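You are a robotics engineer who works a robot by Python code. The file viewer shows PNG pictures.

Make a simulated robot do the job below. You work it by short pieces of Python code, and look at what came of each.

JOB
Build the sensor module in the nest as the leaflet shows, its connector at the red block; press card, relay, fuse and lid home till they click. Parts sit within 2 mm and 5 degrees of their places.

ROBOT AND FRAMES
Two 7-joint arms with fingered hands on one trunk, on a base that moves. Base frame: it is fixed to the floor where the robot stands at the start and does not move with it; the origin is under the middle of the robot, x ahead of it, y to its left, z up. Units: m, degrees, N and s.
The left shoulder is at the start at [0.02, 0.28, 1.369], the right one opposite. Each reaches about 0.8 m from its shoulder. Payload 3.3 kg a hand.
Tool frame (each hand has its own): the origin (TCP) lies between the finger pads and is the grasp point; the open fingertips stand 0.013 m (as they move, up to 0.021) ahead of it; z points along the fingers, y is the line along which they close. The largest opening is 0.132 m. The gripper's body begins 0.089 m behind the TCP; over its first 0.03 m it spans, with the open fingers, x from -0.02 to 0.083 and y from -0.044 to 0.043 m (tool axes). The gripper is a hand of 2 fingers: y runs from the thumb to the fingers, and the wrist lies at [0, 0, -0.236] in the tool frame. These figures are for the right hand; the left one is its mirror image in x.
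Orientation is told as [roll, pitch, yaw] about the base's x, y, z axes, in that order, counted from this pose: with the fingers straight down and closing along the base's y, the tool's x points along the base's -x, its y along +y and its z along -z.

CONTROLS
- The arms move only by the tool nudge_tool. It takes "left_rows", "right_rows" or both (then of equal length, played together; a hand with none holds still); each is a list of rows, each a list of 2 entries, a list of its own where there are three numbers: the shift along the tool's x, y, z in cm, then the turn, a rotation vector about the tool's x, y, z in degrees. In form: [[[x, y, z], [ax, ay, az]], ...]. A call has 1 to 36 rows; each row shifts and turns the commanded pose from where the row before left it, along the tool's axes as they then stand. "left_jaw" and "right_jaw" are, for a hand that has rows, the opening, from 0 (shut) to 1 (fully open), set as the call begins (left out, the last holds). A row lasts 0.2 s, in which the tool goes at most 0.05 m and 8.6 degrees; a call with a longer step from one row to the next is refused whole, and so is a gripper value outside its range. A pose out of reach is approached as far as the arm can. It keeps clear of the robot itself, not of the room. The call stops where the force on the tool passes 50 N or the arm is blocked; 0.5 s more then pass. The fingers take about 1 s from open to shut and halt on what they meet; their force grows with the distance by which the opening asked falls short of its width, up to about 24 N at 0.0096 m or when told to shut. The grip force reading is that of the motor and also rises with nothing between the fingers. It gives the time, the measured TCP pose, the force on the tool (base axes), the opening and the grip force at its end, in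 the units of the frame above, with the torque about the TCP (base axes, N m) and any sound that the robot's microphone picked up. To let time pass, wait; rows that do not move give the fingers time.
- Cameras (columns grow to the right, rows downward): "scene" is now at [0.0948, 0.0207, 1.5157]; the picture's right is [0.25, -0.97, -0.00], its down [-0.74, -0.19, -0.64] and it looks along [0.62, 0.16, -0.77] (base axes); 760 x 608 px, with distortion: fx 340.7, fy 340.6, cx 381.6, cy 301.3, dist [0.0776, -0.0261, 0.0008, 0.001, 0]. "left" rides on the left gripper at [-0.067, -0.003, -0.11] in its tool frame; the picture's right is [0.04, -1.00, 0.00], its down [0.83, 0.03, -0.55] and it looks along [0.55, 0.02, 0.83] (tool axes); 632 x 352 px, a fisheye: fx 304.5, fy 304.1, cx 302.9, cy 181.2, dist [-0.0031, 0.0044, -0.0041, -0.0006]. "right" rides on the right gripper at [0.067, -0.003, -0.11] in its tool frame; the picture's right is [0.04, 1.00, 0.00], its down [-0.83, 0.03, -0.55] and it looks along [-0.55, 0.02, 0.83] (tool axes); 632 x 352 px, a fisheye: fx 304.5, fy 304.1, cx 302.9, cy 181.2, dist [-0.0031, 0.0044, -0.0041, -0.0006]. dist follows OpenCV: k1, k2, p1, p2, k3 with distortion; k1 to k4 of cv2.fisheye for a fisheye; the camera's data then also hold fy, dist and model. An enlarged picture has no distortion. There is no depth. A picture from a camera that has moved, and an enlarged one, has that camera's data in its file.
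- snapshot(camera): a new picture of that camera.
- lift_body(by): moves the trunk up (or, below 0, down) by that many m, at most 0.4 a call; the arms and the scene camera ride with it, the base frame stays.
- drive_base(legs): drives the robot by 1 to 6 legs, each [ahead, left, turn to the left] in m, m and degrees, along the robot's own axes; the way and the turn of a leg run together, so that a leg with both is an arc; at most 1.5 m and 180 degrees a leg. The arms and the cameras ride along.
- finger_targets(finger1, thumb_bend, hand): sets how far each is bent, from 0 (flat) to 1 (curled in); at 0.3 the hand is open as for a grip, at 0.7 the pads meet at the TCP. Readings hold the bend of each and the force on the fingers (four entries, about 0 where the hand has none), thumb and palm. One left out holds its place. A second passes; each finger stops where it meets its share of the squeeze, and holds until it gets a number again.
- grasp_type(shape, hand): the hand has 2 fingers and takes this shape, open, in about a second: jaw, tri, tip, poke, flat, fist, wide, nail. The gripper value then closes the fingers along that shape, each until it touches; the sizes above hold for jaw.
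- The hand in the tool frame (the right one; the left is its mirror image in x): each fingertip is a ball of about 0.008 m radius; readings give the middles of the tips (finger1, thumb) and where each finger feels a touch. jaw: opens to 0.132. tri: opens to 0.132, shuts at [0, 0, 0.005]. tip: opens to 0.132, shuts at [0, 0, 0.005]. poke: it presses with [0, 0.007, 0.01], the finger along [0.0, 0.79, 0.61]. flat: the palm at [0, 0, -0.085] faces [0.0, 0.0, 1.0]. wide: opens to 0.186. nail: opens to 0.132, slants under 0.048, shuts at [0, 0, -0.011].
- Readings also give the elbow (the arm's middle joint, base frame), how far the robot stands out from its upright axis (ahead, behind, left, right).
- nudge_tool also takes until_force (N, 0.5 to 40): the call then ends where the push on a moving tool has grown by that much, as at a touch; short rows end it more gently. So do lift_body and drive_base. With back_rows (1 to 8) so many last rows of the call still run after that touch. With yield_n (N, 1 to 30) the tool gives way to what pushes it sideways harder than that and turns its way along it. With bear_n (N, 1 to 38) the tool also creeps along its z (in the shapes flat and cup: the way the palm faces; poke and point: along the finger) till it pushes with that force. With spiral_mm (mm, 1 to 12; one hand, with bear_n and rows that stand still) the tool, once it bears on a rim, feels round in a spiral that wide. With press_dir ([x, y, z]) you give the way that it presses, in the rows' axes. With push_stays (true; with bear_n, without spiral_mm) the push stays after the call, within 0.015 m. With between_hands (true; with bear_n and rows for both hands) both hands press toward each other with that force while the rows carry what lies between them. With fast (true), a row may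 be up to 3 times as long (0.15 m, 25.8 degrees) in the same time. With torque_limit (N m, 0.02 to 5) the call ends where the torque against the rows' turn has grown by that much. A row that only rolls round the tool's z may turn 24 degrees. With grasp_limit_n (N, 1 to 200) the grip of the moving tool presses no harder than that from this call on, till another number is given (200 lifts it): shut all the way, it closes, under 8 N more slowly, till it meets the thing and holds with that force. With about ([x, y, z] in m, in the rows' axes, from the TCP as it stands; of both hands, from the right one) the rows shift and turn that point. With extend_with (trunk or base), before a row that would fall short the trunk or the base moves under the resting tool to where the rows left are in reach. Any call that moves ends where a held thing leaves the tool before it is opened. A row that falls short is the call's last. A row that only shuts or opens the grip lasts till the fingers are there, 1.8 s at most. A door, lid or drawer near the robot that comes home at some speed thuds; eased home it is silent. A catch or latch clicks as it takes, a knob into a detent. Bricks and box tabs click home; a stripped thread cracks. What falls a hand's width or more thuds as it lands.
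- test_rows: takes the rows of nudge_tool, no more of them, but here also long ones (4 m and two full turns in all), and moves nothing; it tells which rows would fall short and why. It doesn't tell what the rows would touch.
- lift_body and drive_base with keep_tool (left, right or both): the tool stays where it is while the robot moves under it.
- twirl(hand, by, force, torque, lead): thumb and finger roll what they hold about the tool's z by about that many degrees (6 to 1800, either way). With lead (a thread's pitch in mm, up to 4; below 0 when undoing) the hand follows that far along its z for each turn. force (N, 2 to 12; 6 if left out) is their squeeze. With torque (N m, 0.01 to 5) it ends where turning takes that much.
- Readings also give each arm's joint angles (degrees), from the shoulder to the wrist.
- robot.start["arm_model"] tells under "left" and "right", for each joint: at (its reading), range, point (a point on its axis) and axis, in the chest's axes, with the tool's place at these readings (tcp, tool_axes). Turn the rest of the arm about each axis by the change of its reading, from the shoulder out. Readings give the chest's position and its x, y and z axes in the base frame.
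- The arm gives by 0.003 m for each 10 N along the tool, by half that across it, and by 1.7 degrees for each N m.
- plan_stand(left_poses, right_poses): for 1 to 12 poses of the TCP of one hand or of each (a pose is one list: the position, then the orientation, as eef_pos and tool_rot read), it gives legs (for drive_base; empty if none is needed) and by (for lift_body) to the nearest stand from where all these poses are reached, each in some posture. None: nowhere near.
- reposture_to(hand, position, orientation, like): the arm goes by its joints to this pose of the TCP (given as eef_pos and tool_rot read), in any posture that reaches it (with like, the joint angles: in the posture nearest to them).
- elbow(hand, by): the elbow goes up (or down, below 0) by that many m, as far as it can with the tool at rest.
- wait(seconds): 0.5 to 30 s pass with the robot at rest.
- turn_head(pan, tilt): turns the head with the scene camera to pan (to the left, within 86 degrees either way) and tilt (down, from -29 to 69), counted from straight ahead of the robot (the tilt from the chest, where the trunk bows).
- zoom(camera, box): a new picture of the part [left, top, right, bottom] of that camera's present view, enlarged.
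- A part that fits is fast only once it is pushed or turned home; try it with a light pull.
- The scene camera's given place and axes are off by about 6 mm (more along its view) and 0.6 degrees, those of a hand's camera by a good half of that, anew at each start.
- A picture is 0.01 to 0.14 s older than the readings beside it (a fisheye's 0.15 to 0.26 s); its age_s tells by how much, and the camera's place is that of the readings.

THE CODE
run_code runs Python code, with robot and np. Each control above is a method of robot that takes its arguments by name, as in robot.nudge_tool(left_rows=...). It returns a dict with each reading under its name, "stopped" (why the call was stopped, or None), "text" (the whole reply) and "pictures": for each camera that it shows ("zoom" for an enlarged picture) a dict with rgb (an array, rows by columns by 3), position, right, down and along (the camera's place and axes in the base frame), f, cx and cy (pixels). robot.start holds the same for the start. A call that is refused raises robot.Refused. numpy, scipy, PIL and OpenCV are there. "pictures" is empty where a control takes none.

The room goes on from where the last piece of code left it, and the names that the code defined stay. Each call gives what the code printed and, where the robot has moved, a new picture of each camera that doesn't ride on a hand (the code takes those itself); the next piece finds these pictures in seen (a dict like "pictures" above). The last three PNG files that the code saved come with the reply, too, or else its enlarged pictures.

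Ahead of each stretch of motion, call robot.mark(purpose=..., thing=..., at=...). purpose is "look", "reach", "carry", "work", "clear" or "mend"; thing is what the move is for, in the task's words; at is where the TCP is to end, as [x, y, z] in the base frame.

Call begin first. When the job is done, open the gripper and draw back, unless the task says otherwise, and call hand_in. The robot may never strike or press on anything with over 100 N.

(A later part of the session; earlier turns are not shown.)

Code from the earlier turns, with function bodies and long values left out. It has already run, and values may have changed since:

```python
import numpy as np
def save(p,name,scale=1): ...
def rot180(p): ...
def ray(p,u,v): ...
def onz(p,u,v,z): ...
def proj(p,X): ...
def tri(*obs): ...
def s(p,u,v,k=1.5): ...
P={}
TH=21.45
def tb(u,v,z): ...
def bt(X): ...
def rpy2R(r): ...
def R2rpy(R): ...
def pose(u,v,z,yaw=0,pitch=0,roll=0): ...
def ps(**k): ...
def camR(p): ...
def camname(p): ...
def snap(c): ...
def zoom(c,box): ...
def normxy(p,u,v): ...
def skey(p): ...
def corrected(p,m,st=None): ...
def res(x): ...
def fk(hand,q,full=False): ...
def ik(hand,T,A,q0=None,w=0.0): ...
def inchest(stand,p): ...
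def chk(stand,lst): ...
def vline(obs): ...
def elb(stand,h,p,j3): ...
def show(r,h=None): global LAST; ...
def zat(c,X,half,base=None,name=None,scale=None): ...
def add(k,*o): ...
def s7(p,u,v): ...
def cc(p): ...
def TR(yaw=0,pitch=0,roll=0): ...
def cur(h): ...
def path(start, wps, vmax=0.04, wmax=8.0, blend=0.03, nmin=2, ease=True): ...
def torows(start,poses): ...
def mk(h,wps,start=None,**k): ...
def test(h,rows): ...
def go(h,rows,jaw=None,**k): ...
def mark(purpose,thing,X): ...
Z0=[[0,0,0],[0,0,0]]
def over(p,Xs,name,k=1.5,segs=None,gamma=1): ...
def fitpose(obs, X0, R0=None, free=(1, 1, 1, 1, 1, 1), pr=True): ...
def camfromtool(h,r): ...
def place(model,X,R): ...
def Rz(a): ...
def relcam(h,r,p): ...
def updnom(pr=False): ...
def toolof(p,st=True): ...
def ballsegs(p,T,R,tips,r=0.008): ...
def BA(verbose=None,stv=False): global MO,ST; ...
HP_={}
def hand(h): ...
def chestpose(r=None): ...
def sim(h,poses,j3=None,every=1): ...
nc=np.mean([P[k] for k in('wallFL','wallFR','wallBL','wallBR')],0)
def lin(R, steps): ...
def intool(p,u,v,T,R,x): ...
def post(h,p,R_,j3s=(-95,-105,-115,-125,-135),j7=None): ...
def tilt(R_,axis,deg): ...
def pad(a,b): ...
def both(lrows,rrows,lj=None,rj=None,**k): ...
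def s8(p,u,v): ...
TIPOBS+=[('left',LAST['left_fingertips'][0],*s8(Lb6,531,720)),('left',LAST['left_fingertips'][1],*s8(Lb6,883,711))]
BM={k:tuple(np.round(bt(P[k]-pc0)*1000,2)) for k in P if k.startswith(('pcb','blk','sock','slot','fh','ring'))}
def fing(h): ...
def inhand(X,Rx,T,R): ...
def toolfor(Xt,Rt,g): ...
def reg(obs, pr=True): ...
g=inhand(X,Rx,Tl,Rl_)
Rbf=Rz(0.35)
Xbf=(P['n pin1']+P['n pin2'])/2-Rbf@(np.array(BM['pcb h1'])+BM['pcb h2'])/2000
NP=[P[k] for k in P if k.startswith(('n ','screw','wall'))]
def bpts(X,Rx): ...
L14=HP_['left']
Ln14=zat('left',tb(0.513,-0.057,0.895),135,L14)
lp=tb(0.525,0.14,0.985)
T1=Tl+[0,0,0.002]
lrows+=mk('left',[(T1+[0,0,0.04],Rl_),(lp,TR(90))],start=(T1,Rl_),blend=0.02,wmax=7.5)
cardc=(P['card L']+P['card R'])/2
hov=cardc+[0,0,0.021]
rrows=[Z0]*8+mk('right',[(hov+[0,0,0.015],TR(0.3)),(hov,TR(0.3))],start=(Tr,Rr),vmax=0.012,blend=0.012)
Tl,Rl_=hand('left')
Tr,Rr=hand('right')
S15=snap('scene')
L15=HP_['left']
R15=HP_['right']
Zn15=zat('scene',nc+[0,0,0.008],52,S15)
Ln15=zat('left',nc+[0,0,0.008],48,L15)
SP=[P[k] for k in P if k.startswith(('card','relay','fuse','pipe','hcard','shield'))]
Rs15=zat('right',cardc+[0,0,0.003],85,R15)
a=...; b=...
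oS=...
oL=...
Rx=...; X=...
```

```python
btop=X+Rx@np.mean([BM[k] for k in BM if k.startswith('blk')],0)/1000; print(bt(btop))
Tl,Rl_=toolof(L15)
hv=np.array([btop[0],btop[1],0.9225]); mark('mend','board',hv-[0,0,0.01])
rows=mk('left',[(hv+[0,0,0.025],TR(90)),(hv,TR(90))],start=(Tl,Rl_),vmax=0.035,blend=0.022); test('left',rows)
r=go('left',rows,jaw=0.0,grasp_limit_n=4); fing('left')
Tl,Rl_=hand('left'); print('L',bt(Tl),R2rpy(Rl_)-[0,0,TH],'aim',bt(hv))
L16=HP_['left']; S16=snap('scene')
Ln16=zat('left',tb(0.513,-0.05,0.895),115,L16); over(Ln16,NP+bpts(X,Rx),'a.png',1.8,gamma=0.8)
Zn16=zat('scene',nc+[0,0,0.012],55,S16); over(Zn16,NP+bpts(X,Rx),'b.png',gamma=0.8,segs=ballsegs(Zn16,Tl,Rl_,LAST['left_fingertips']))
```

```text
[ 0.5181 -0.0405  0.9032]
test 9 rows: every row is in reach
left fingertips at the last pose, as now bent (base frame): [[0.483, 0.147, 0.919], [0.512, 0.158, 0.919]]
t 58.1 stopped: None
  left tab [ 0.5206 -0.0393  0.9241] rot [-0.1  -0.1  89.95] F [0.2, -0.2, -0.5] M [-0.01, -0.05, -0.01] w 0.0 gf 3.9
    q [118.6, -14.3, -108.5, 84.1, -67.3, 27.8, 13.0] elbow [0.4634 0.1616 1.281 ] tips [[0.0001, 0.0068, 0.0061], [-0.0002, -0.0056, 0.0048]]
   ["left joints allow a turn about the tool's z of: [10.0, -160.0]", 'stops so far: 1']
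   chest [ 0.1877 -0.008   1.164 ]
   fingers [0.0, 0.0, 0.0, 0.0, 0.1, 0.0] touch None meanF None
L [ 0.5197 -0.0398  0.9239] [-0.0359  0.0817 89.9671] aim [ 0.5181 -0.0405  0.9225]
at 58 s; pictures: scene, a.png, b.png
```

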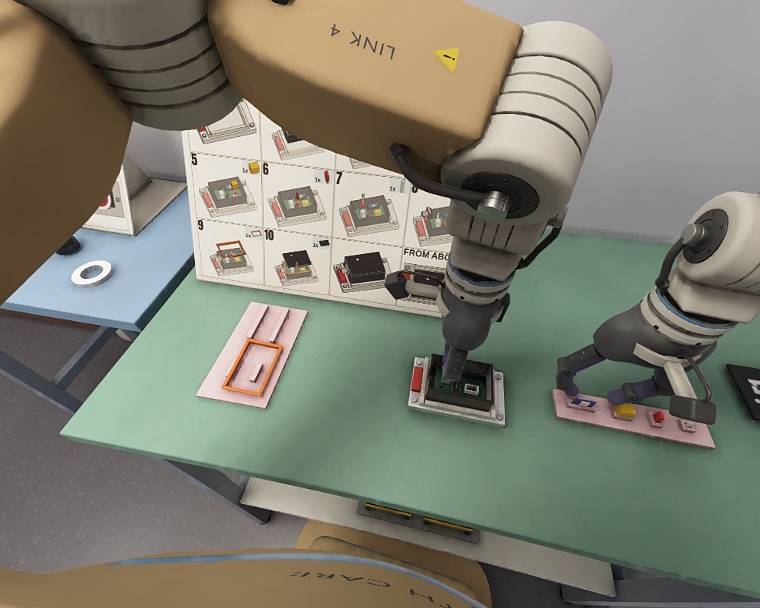

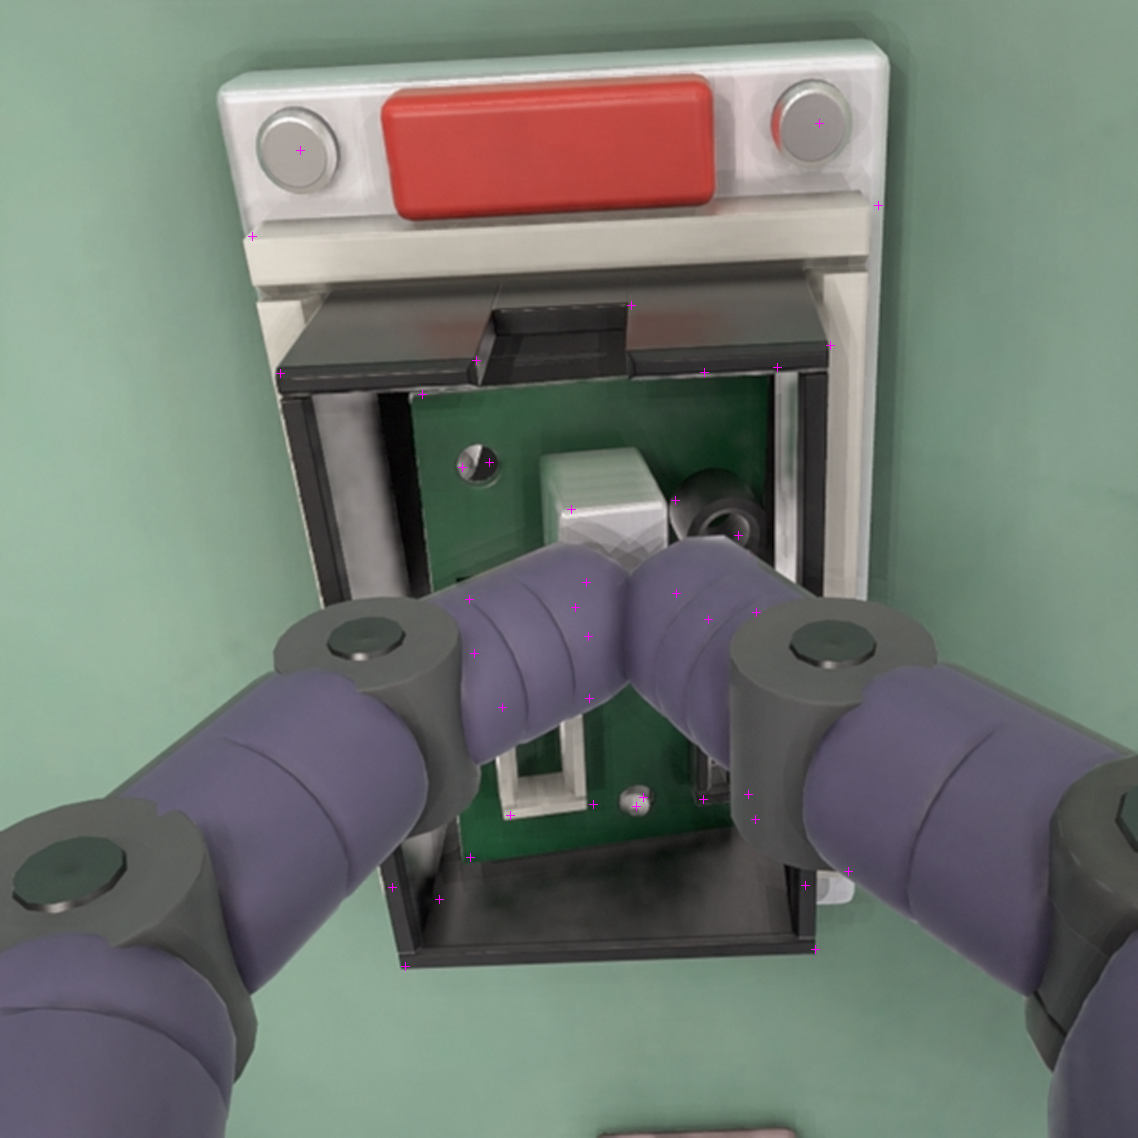

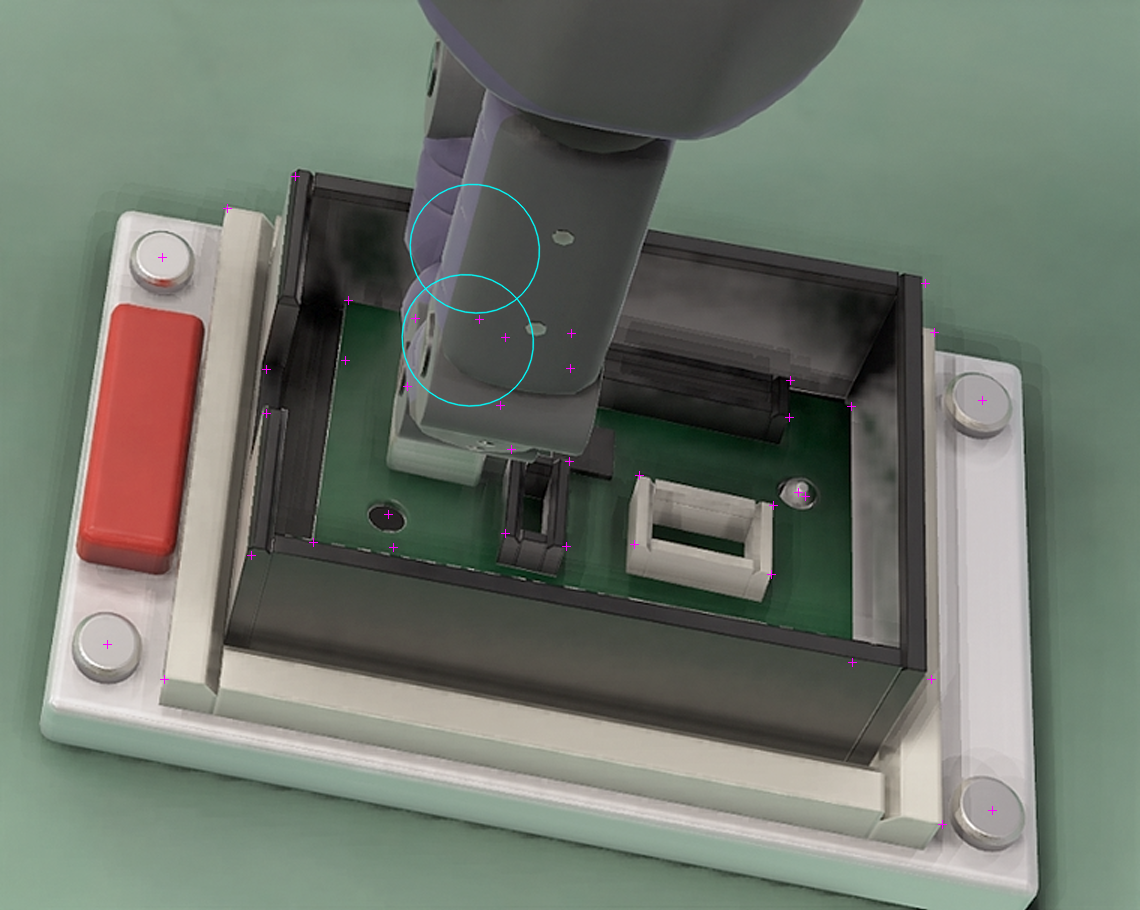

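```python
r=go('left',lin(Rl_,[(-1.5,-0.3,-2),(-1.5,-0.3,-2),(0,0,-1.5),(0,0,-1),(0,0,-1),(0,0,-1),(0,0,-1),(0,0,-1)]),until_force=2); fing('left')
Tl,Rl_=hand('left'); print('L',bt(Tl))
L17=HP_['left']; Ln17=zat('left',tb(0.513,-0.05,0.895),115,L17); over(Ln17,[],'a.png',1.5,gamma=0.8)
S17=snap('scene'); Zn17=zat('scene',nc+[0,0,0.012],55,S17); over(Zn17,bpts(X,Rx),'b.png',gamma=0.8)
```

```text
t 60.5 stopped: stopped in row 8 (left hand): the force on the tool changed by as much as was asked; the commanded pose now lies on the row's line, as far along as the tool got
  left tab [ 0.5163 -0.0402  0.9168] rot [ 0.   -0.1  89.95] F [0.8, 0.1, 0.9] M [0.0, 0.03, 0.02] w 0.0 gf 3.9
    q [117.4, -14.6, -108.7, 84.6, -67.0, 26.5, 13.8] elbow [0.4646 0.1624 1.2777] tips [[0.0001, 0.0068, 0.0061], [-0.0002, -0.0056, 0.0048]]
   ["left joints allow a turn about the tool's z of: [10.0, -160.0]", 'stops so far: 1', "stopped in row 8 (left hand): the force on the tool changed by as much as was asked; the commanded pose now lies on the row's line, as far along as the tool got"]
   chest [ 0.1875 -0.0079  1.164 ]
   fingers [0.0, 0.1, 0.1, 0.0, 0.1, 0.0] touch None meanF None
L [ 0.516  -0.0412  0.9158]
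at 60 s; pictures: scene, a.png, b.png
```

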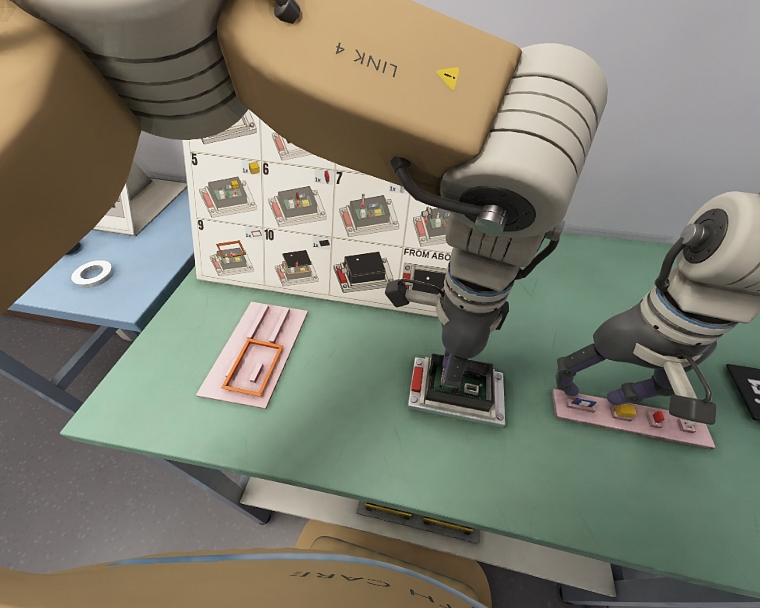

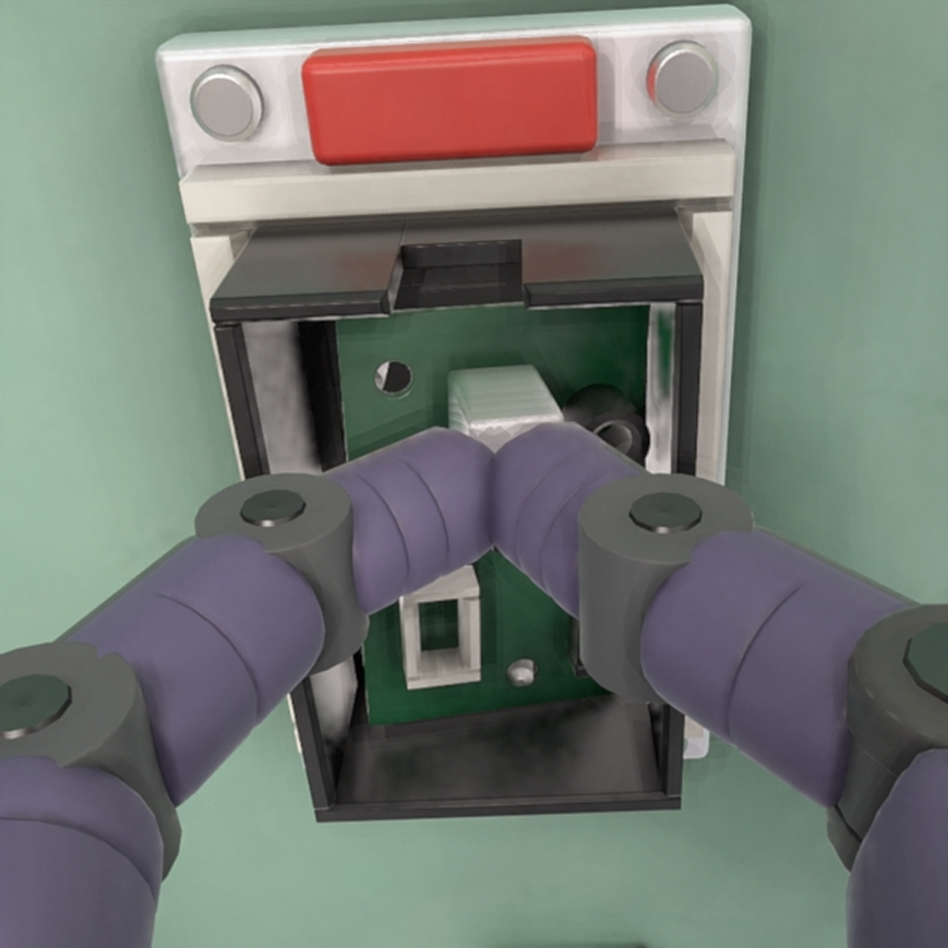

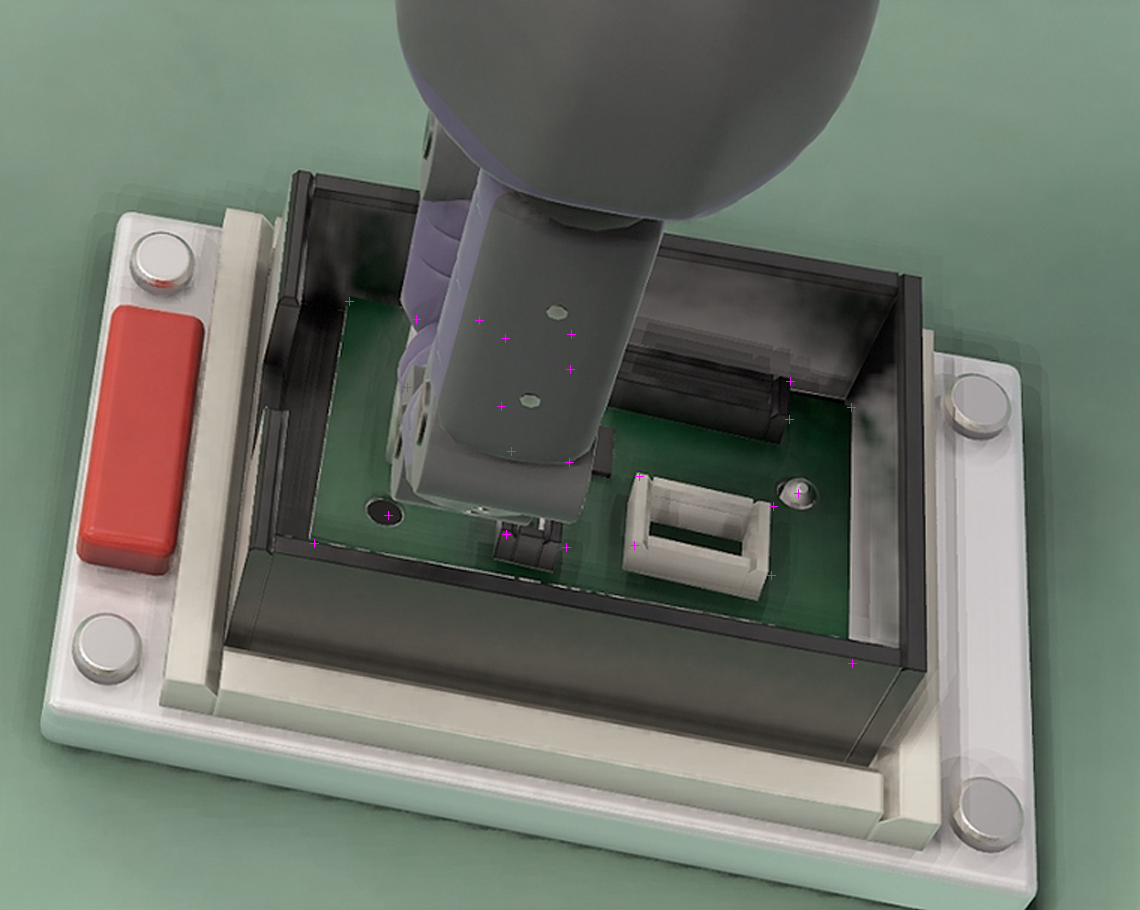

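```python
r=go('left',[Z0]+lin(Rl_,[(-1,-0.2,0)]*6)+[Z0]*3,bear_n=3); fing('left')
Tl,Rl_=hand('left'); print('L',bt(Tl))
L18=HP_['left']; Ln18=zat('left',tb(0.513,-0.05,0.895),115,L18); over(Ln18,[],'a.png',1.5,gamma=0.8)
S18=snap('scene'); Zn18=zat('scene',nc+[0,0,0.012],55,S18); over(Zn18,bpts(Xbf,Rbf),'b.png',gamma=0.8)
```

```text
t 62.7 stopped: None
  left tab [ 0.5103 -0.042   0.9125] rot [-0.1  -0.1  89.95] F [0.2, 0.2, -0.5] M [0.02, -0.01, 0.01] w 0.0 gf 3.6
    q [117.0, -14.8, -108.1, 85.9, -67.0, 25.6, 15.2] elbow [0.4676 0.1583 1.2714] tips [[0.0001, 0.0068, 0.0061], [-0.0002, -0.0056, 0.0048]]
   ["left joints allow a turn about the tool's z of: [0.0, -160.0]", 'stops so far: 1']
   chest [ 0.1877 -0.008   1.164 ]
   fingers [0.0, 0.0, 0.0, 0.0, 0.0, 0.0] touch None meanF [0.18, 0.13, 0.23]
L [ 0.5108 -0.0412  0.9142]
at 63 s; pictures: scene, a.png, b.png
```

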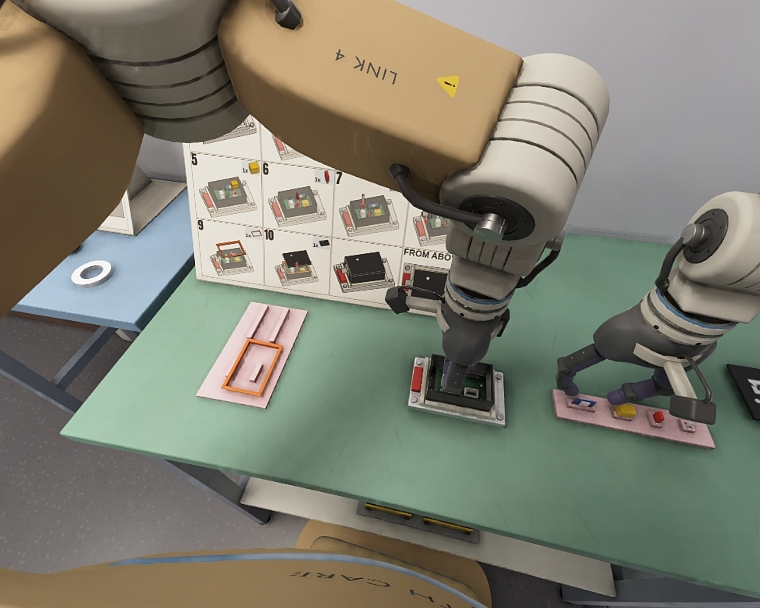

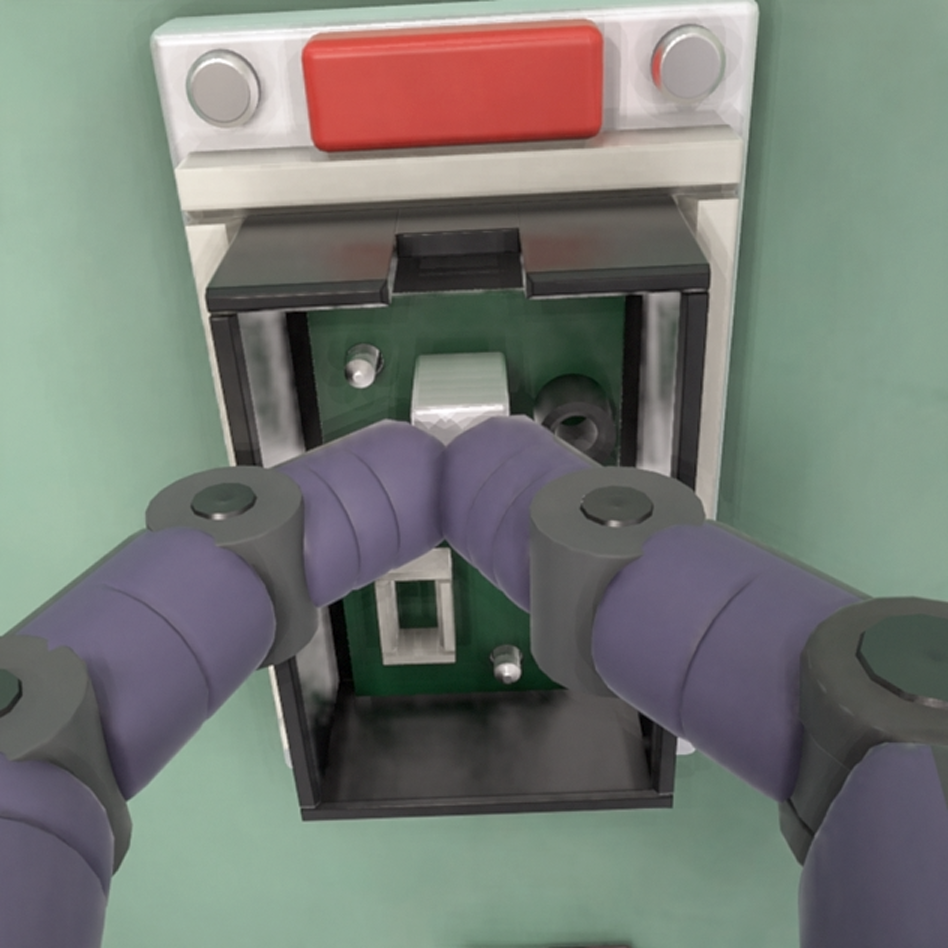

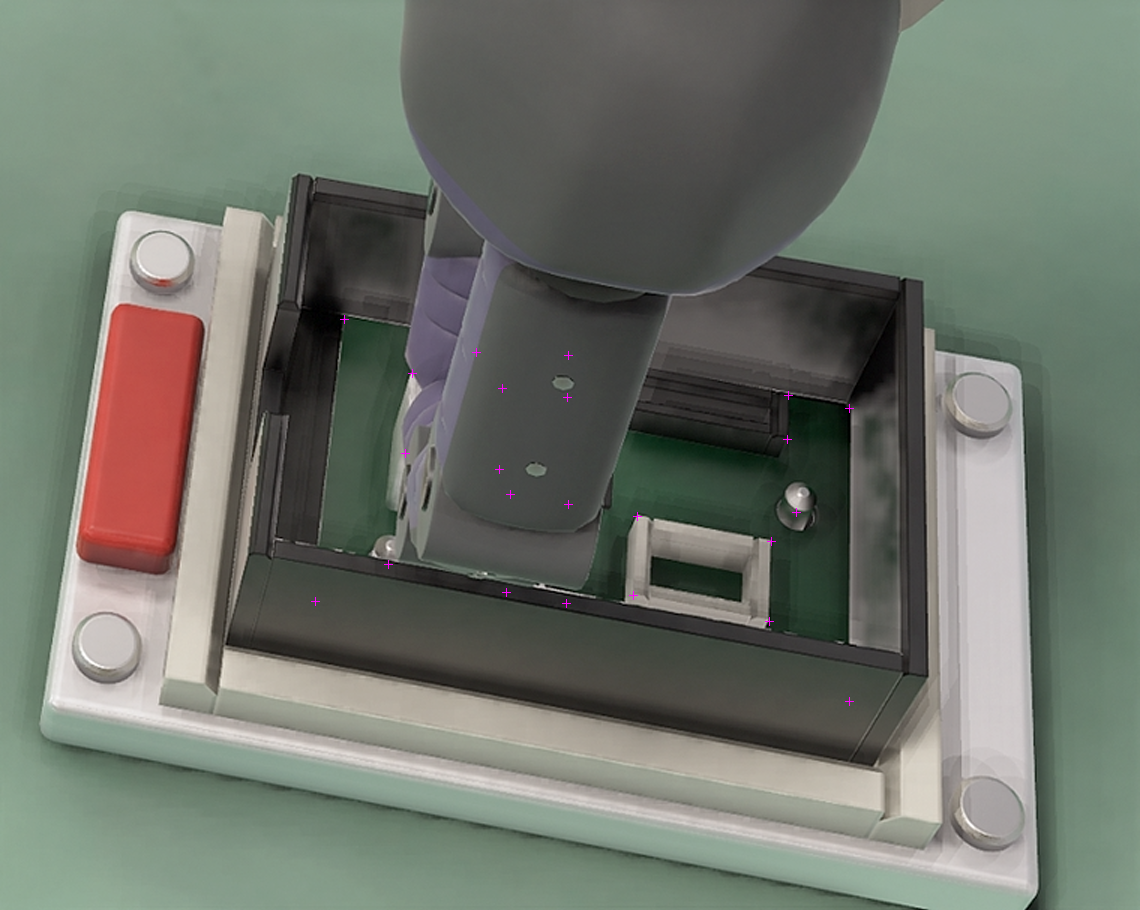

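```python
add('card L',s8(Rs15,721,594)); add('card R',s8(Rs15,413,586)); add('hcard FL',s8(Rs15,772,471)); add('hcard FR',s8(Rs15,371,459)); add('hcard FLb',s8(Rs15,766,446))
add('shield R',s8(Rs15,505,545)); add('shield L',s8(Rs15,633,548)); add('shield Rb',s8(Rs15,509,506)); add('relay FL',s8(Rs15,45,501)); add('relay FLb',s8(Rs15,79,444))
TIPOBS+=[('right',[0,-0.0247,0.005],*s8(Rs15,216,690)),('right',[0,0.0243,0.005],*s8(Rs15,915,716))]
BA(['card','hcard','shield','relay','fuse'])
Tr,Rr=toolof(R15); print('R',bt(Tr),R2rpy(Rr)-[0,0,TH]); cardc=(P['card L']+P['card R'])/2; print(bt(cardc))
Zs18=zat('scene',cardc-[0,0,0.006],24,S18); over(Zs18,[P[k] for k in P if k.startswith(('card','hcard','shield'))],'a.png')
Ls15=zat('left',cardc-[0,0,0.006],30,L18); over(Ls15,[P[k] for k in P if k.startswith(('card','hcard','shield'))],'b.png')
save(zoom('scene',[437,100,527,160]),'c.png',1.4)
```

```text
cost 166.0 n 477
scene [ 3.5 -1.  -0.5 -0.8  5.3 -9.6] +- [0.7 0.7 0.5 1.3 1.1 0.9]
right [ 4.1  2.3  2.  -0.3 -0.5  2.7] +- [0.3 0.2 0.4 1.2 1.2 0.9]
left [1.2 0.4 0.6 2.2 4.3 0.1] +- [0.3 0.3 0.4 1.6 1.6 1.2]
  st right [ 0.219 -0.274  1.208] [ 0.  -0.6  0.2 -1.4 -0.5 -0.2]
  st right [ 0.434 -0.258  1.055] [-0.4 -0.1 -0.6  0.   0.7 -0.2]
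  st left [0.498 0.262 1.028] [ 0.5  0.4 -0.5  0.5 -0.2  0.4]
  st left [0.5   0.261 1.007] [-0.1 -0.3  0.8 -0.2 -0.2 -0.4]
  st left [ 0.448 -0.038  1.046] [-0.5  0.7 -1.   0.9  0.8  0.1]
  st right [ 0.433 -0.258  1.054] [ 0.5  0.2  0.4  0.9 -0.5 -0.4]
  st right [ 0.517 -0.182  0.959] [ 0.1 -0.5  0.6  0.1 -0.   0.1]
  st right [ 0.46  -0.221  1.02 ] [-0.6  0.2 -0.1  0.2  0.6  0.2]
tips res [[0.54, -0.25], [-0.15, -0.33], [-0.22, -0.13], [0.53, -0.11], [-0.49, 0.08], [-0.35, 0.17], [0.12, 0.19], [0.04, -0.0]]
card L     [ 524.5 -205.9  888.3] [0.3 0.3 0.5] [0.3 0.3 0.3 0.3 0.3 0.  0.1]
card R     [ 524.7 -229.7  888.4] [0.4 0.3 0.6] [0.3 0.4 0.1 0.2 0.1 0.1 0. ]
relay BL   [ 530.6 -257.3  888.2] [0.4 0.3 0.7] [0.2 0.5 0.1 0.3 0.1]
relay BR   [ 530.8 -273.9  887.9] [0.5 0.3 0.7] [0.2 0.5 0.2 0.1 0.1]
relay FR   [ 519.1 -273.9  888.2] [0.5 0.3 0.9] [0.3 0.3 0.3 0.1]
relay FL   [ 518.8 -257.   888.5] [0.4 0.3 0.7] [0.6 0.2 0.6 0.  0. ]
fuse B     [ 530.8 -303.7  886.9] [0.5 0.3 0.8] [0.4 0.3 0.2 0.4 0.1]
fuse F     [ 519.7 -303.2  887.5] [0.6 0.3 1. ] [0.1 0.3 0.3 0.1]
hcard FL   [ 519.2 -201.7  875.8] [0.4 0.3 0.8] [0.1 0.1 0.1]
hcard FR   [ 520.3 -234.4  874. ] [0.4 0.3 0.8] [0.4 0.1 0.1]
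hcard FLb  [ 519.6 -201.6  869.4] [0.4 0.3 0.8] [0.2 0.1 0.1]
shield R   [ 522.4 -222.7  885.4] [0.4 0.3 0.8] [0.3 0.  0.1]
shield L   [ 522.1 -212.9  885.6] [0.4 0.3 0.8] [0.3 0.1 0.1]
shield Rb  [ 522.3 -222.8  877.8] [0.4 0.3 0.8] [0.3 0.  0. ]
relay FLb  [ 519.4 -257.7  875.5] [0.5 0.3 0.8] [0.3 0.  0. ]
fuse FLb   [ 520.1 -301.7  875.8] [0.9 0.4 1.6] [0.1 0. ]
R [ 0.5258 -0.2171  0.9093] [0.002  0.2773 0.2005]
[ 0.5246 -0.2178  0.8883]
at 63 s; pictures: a.png, b.png, c.png
```

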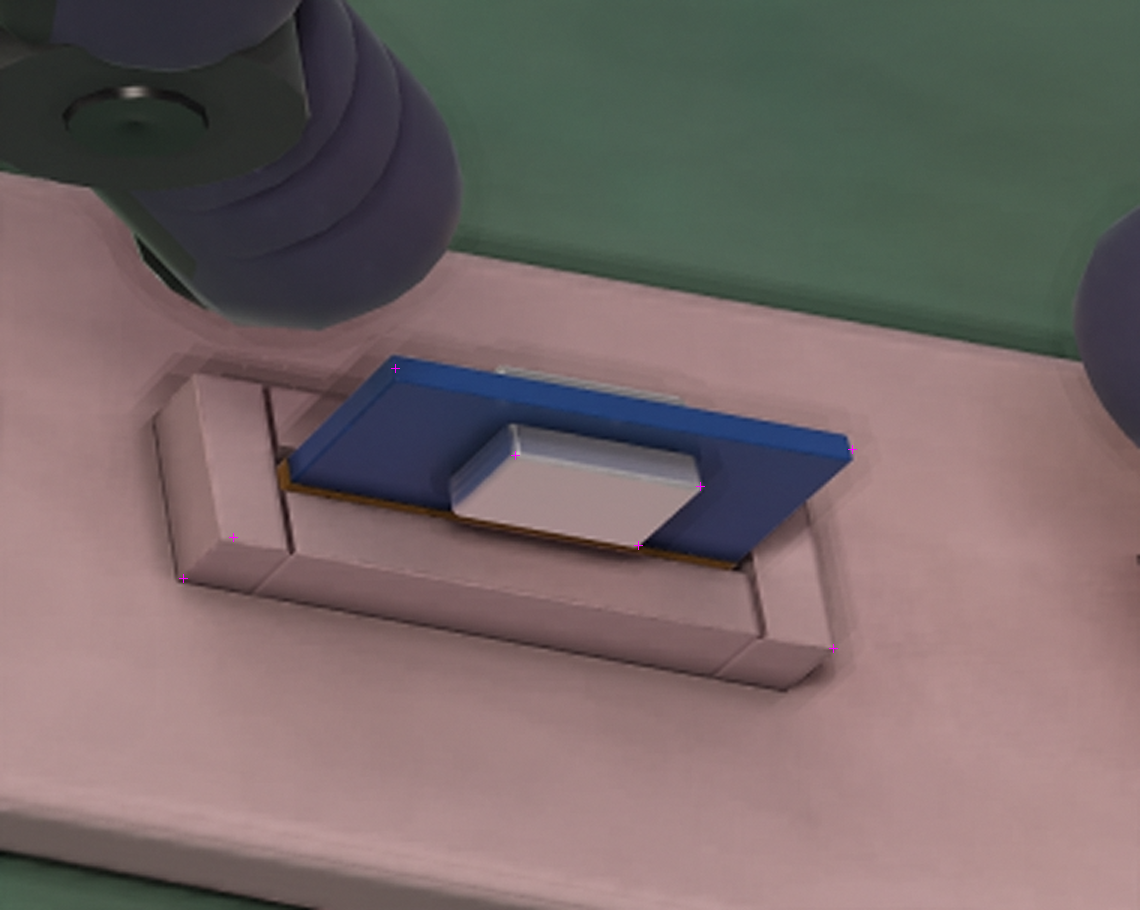

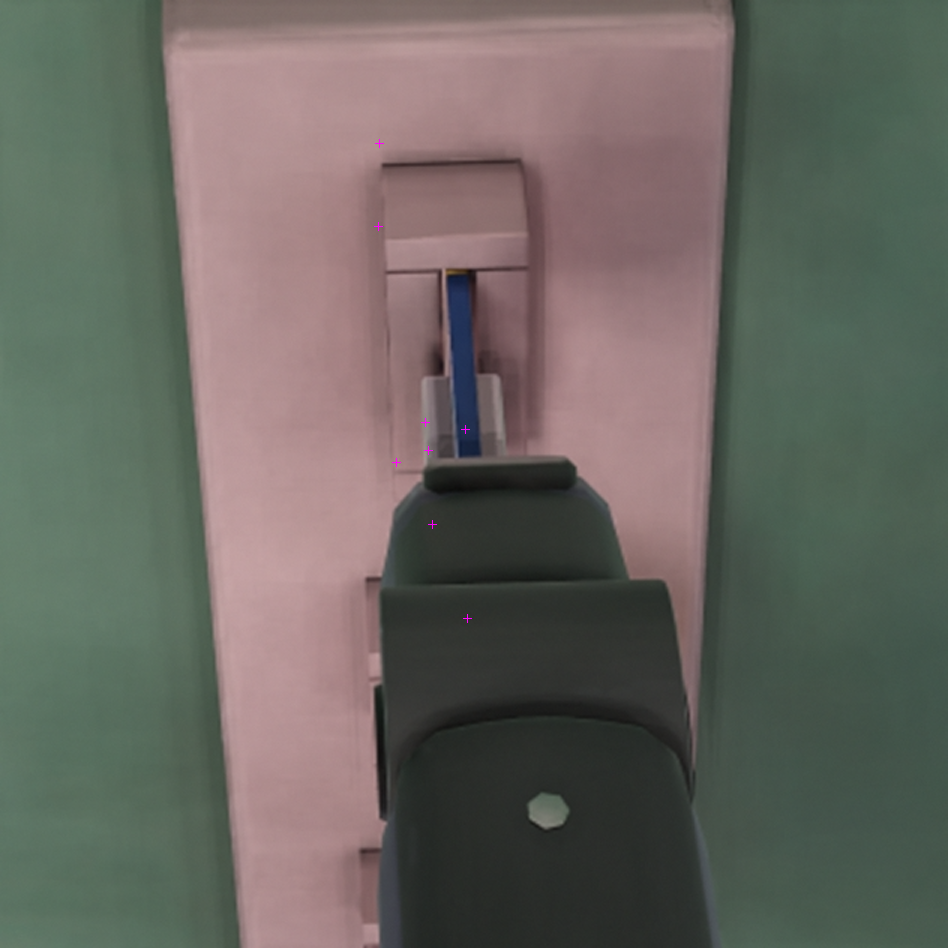

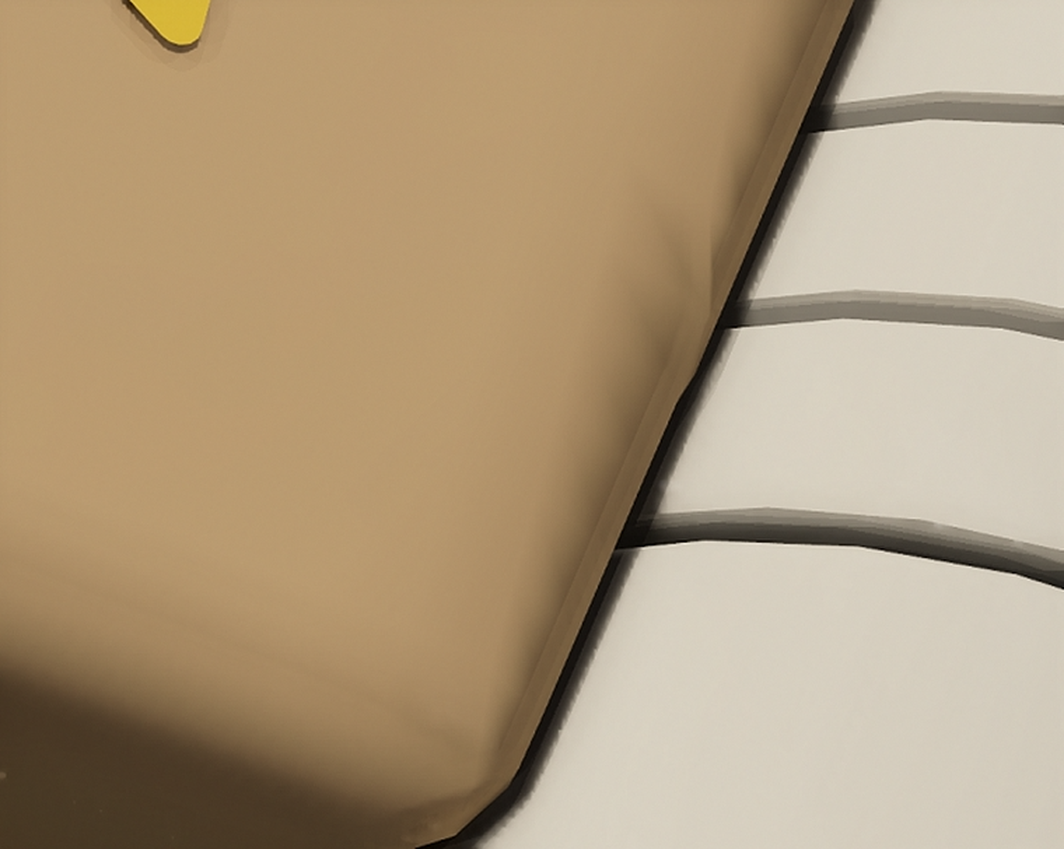

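```python
def onv(p,u,v,vv):
    o,d=ray(cc(p),u,v); o=bt(o); d=bt(d); return np.round((o+d*(vv-o[1])/d[1])*1000,2)
print('nail',onv(*s(Ls15,500,472),-0.1915),'card edge',onv(*s(Ls15,460,274),-0.2058),onv(*s(Ls15,467,445),-0.2058))
tg=cardc+[0,0,0.0028]; mark('reach','card',tg)
r=go('right',mk('right',[(tg,TR(0.5))],start=(Tr,Rr),vmax=0.008))
Tr,Rr=hand('right'); R19=HP_['right']; print('R',bt(Tr),R2rpy(Rr)-[0,0,TH],'aim',bt(tg))
SP=[P[k] for k in P if k.startswith(('card','relay','hcard','shield'))]
Rs19=zat('right',cardc,85,R19); over(Rs19,SP,'a.png',1.8,segs=ballsegs(Rs19,Tr,Rr,LAST['right_fingertips']))
Ls19=zat('left',cardc-[0,0,0.006],30); over(Ls19,[],'b.png')
```

```text
nail [ 525.86 -191.5   899.67] card edge [ 524.86 -205.8   877.02] [ 524.51 -205.8   889.52]
t 64.6 stopped: None
  right tab [ 0.5244 -0.2182  0.8905] rot [ 0.2  -0.3   0.65] F [0.5, -0.3, 0.8] M [0.04, 0.0, 0.01] w 0.0334 gf 0.0
    q [115.8, 23.8, -115.1, 114.1, -67.4, 13.4, 84.4] elbow [ 0.4404 -0.394   1.2664] tips [[0.0001, 0.024, 0.0049], [0.0001, -0.0247, 0.0051]]
   ["right joints allow a turn about the tool's z of: [90.0, -260.0]", 'stops so far: 1']
   chest [ 0.1877 -0.008   1.164 ]
R [ 0.5252 -0.2171  0.892 ] [ 0.194  -0.1088  0.6696] aim [ 0.5246 -0.2178  0.8911]
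at 65 s; pictures: scene, a.png, b.png
```

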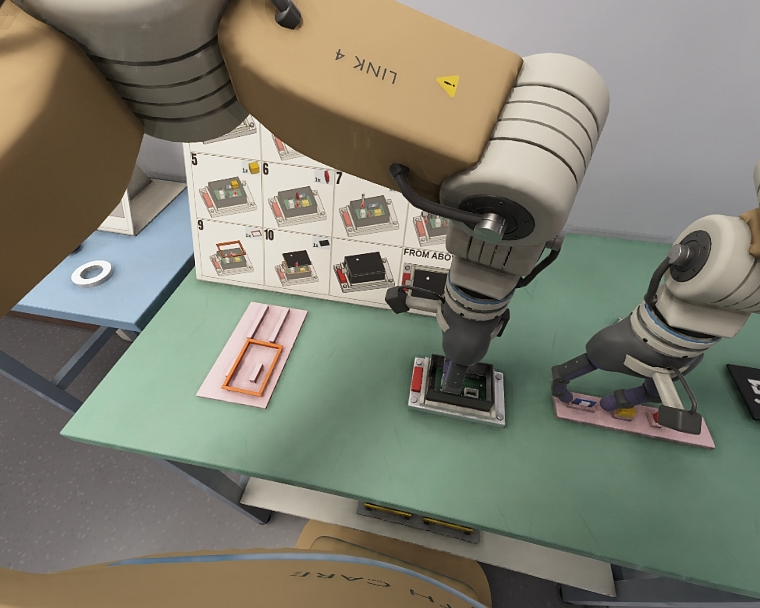

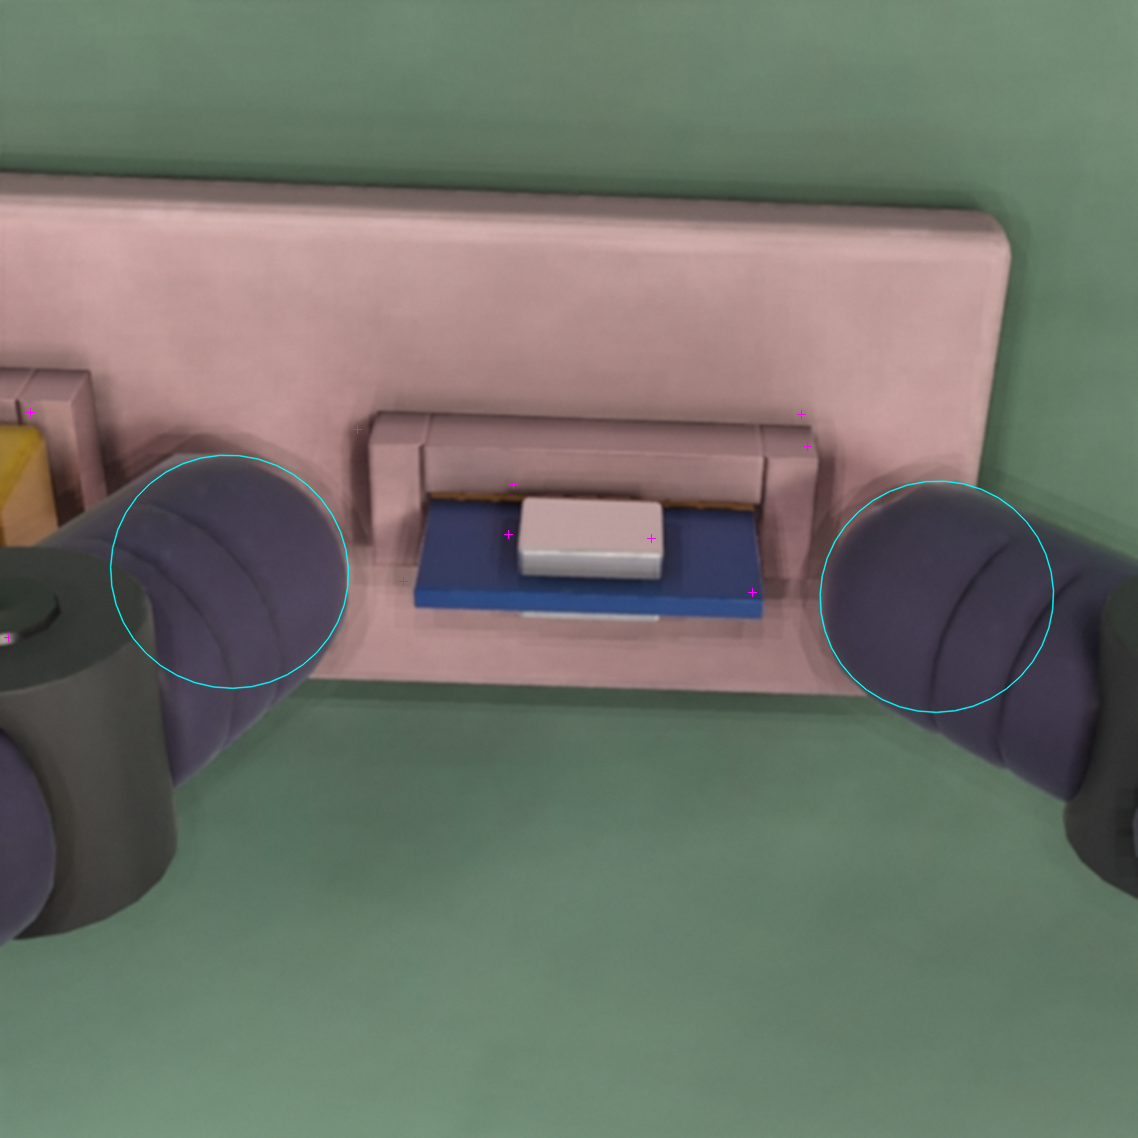

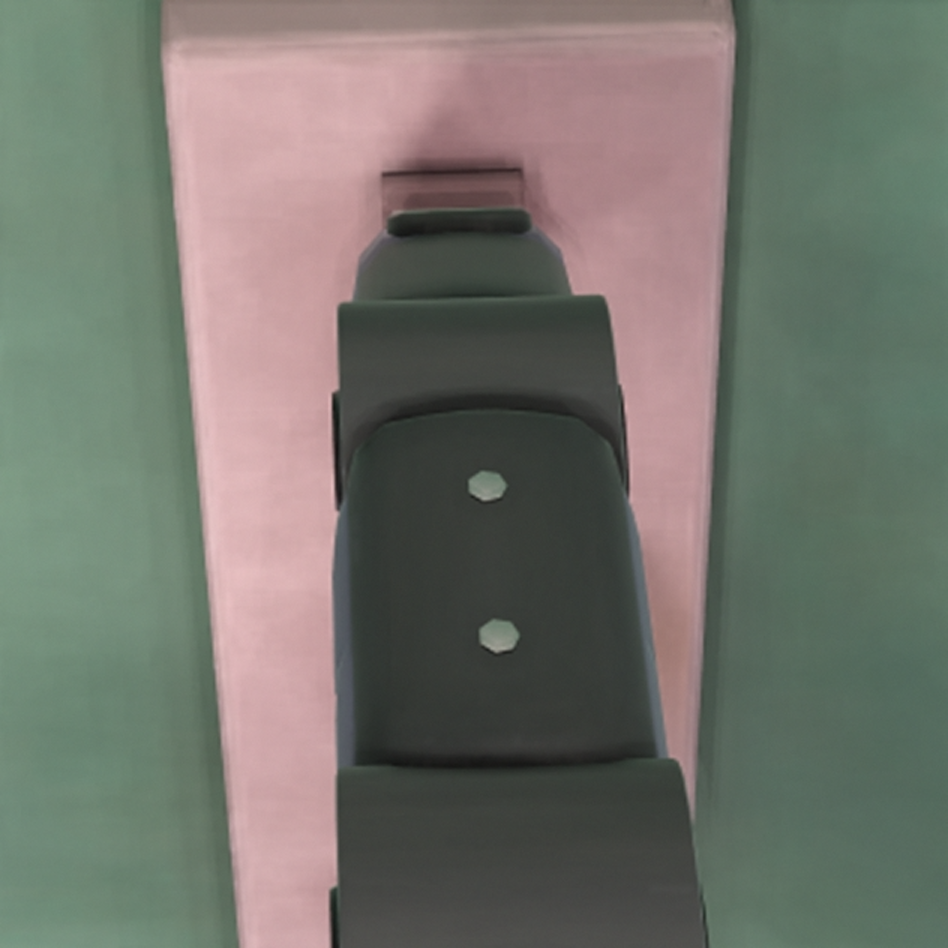

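```python
print('nail',onv(*s(Ls19,460,222),-0.1915))
reg([('card L',*s8(Rs19,763,608)),('card R',*s8(Rs19,415,598)),('hcard FL',*s8(Rs19,818,460)),('hcard FR',*s8(Rs19,368,443)),('hcard FLb',*s8(Rs19,811,427)),('shield R',*s8(Rs19,518,548)),('shield L',*s8(Rs19,663,552)),('shield Rb',*s8(Rs19,523,498))])
Tr,Rr=toolof(R19); print('R',bt(Tr),R2rpy(Rr)-[0,0,TH],'aim',bt(tg))
```

```text
nail [ 524.47 -191.5   882.32]
reg right [-0.71 -0.77 -0.66] [-0.2  0.2 -0.2] res [0.07 0.16 0.02 0.03 0.05 0.13 0.11 0.05]
R [ 0.5245 -0.2179  0.8914] [ 0.1861 -0.0962  0.6587] aim [ 0.5246 -0.2178  0.8911]
at 65 s; pictures: none, as the robot has not moved
```

```python
r=go('right',[Z0],jaw=0.0,grasp_limit_n=6); fing('right')
Tr,Rr=hand('right'); R20=HP_['right']; print('R',bt(Tr),R2rpy(Rr)-[0,0,TH])
Rs20=zat('right',cardc,85,R20); over(Rs20,SP,'a.png',1.5)
Zs20=zat('scene',cardc-[0,0,0.002],30); over(Zs20,[P[k] for k in P if k.startswith(('card','hcard','shield'))],'b.png')
```

```text
t 65.7 stopped: None
  right tab [ 0.5244 -0.2182  0.8905] rot [ 0.2  -0.3   0.65] F [-0.3, 0.2, -0.1] M [-0.01, -0.03, -0.01] w 0.0204 gf 5.3
    q [115.8, 23.8, -115.1, 114.1, -67.4, 13.4, 84.5] elbow [ 0.4404 -0.394   1.2664] tips [[-0.001, 0.0191, 0.0051], [0.0001, -0.0172, 0.0055]]
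   ["right joints allow a turn about the tool's z of: [90.0, -260.0]", 'stops so far: 1']
   chest [ 0.1877 -0.008   1.164 ]
   fingers [4.3, 0.0, 0.0, 0.0, 4.4, 0.0] touch [[0.0001, 0.0132, 0.0052], [0.0006, -0.0115, 0.0049]] meanF [0.07, -0.18, -0.13]
R [ 0.5253 -0.217   0.8921] [ 0.178  -0.1218  0.6631]
at 66 s; pictures: scene, a.png, b.png
```

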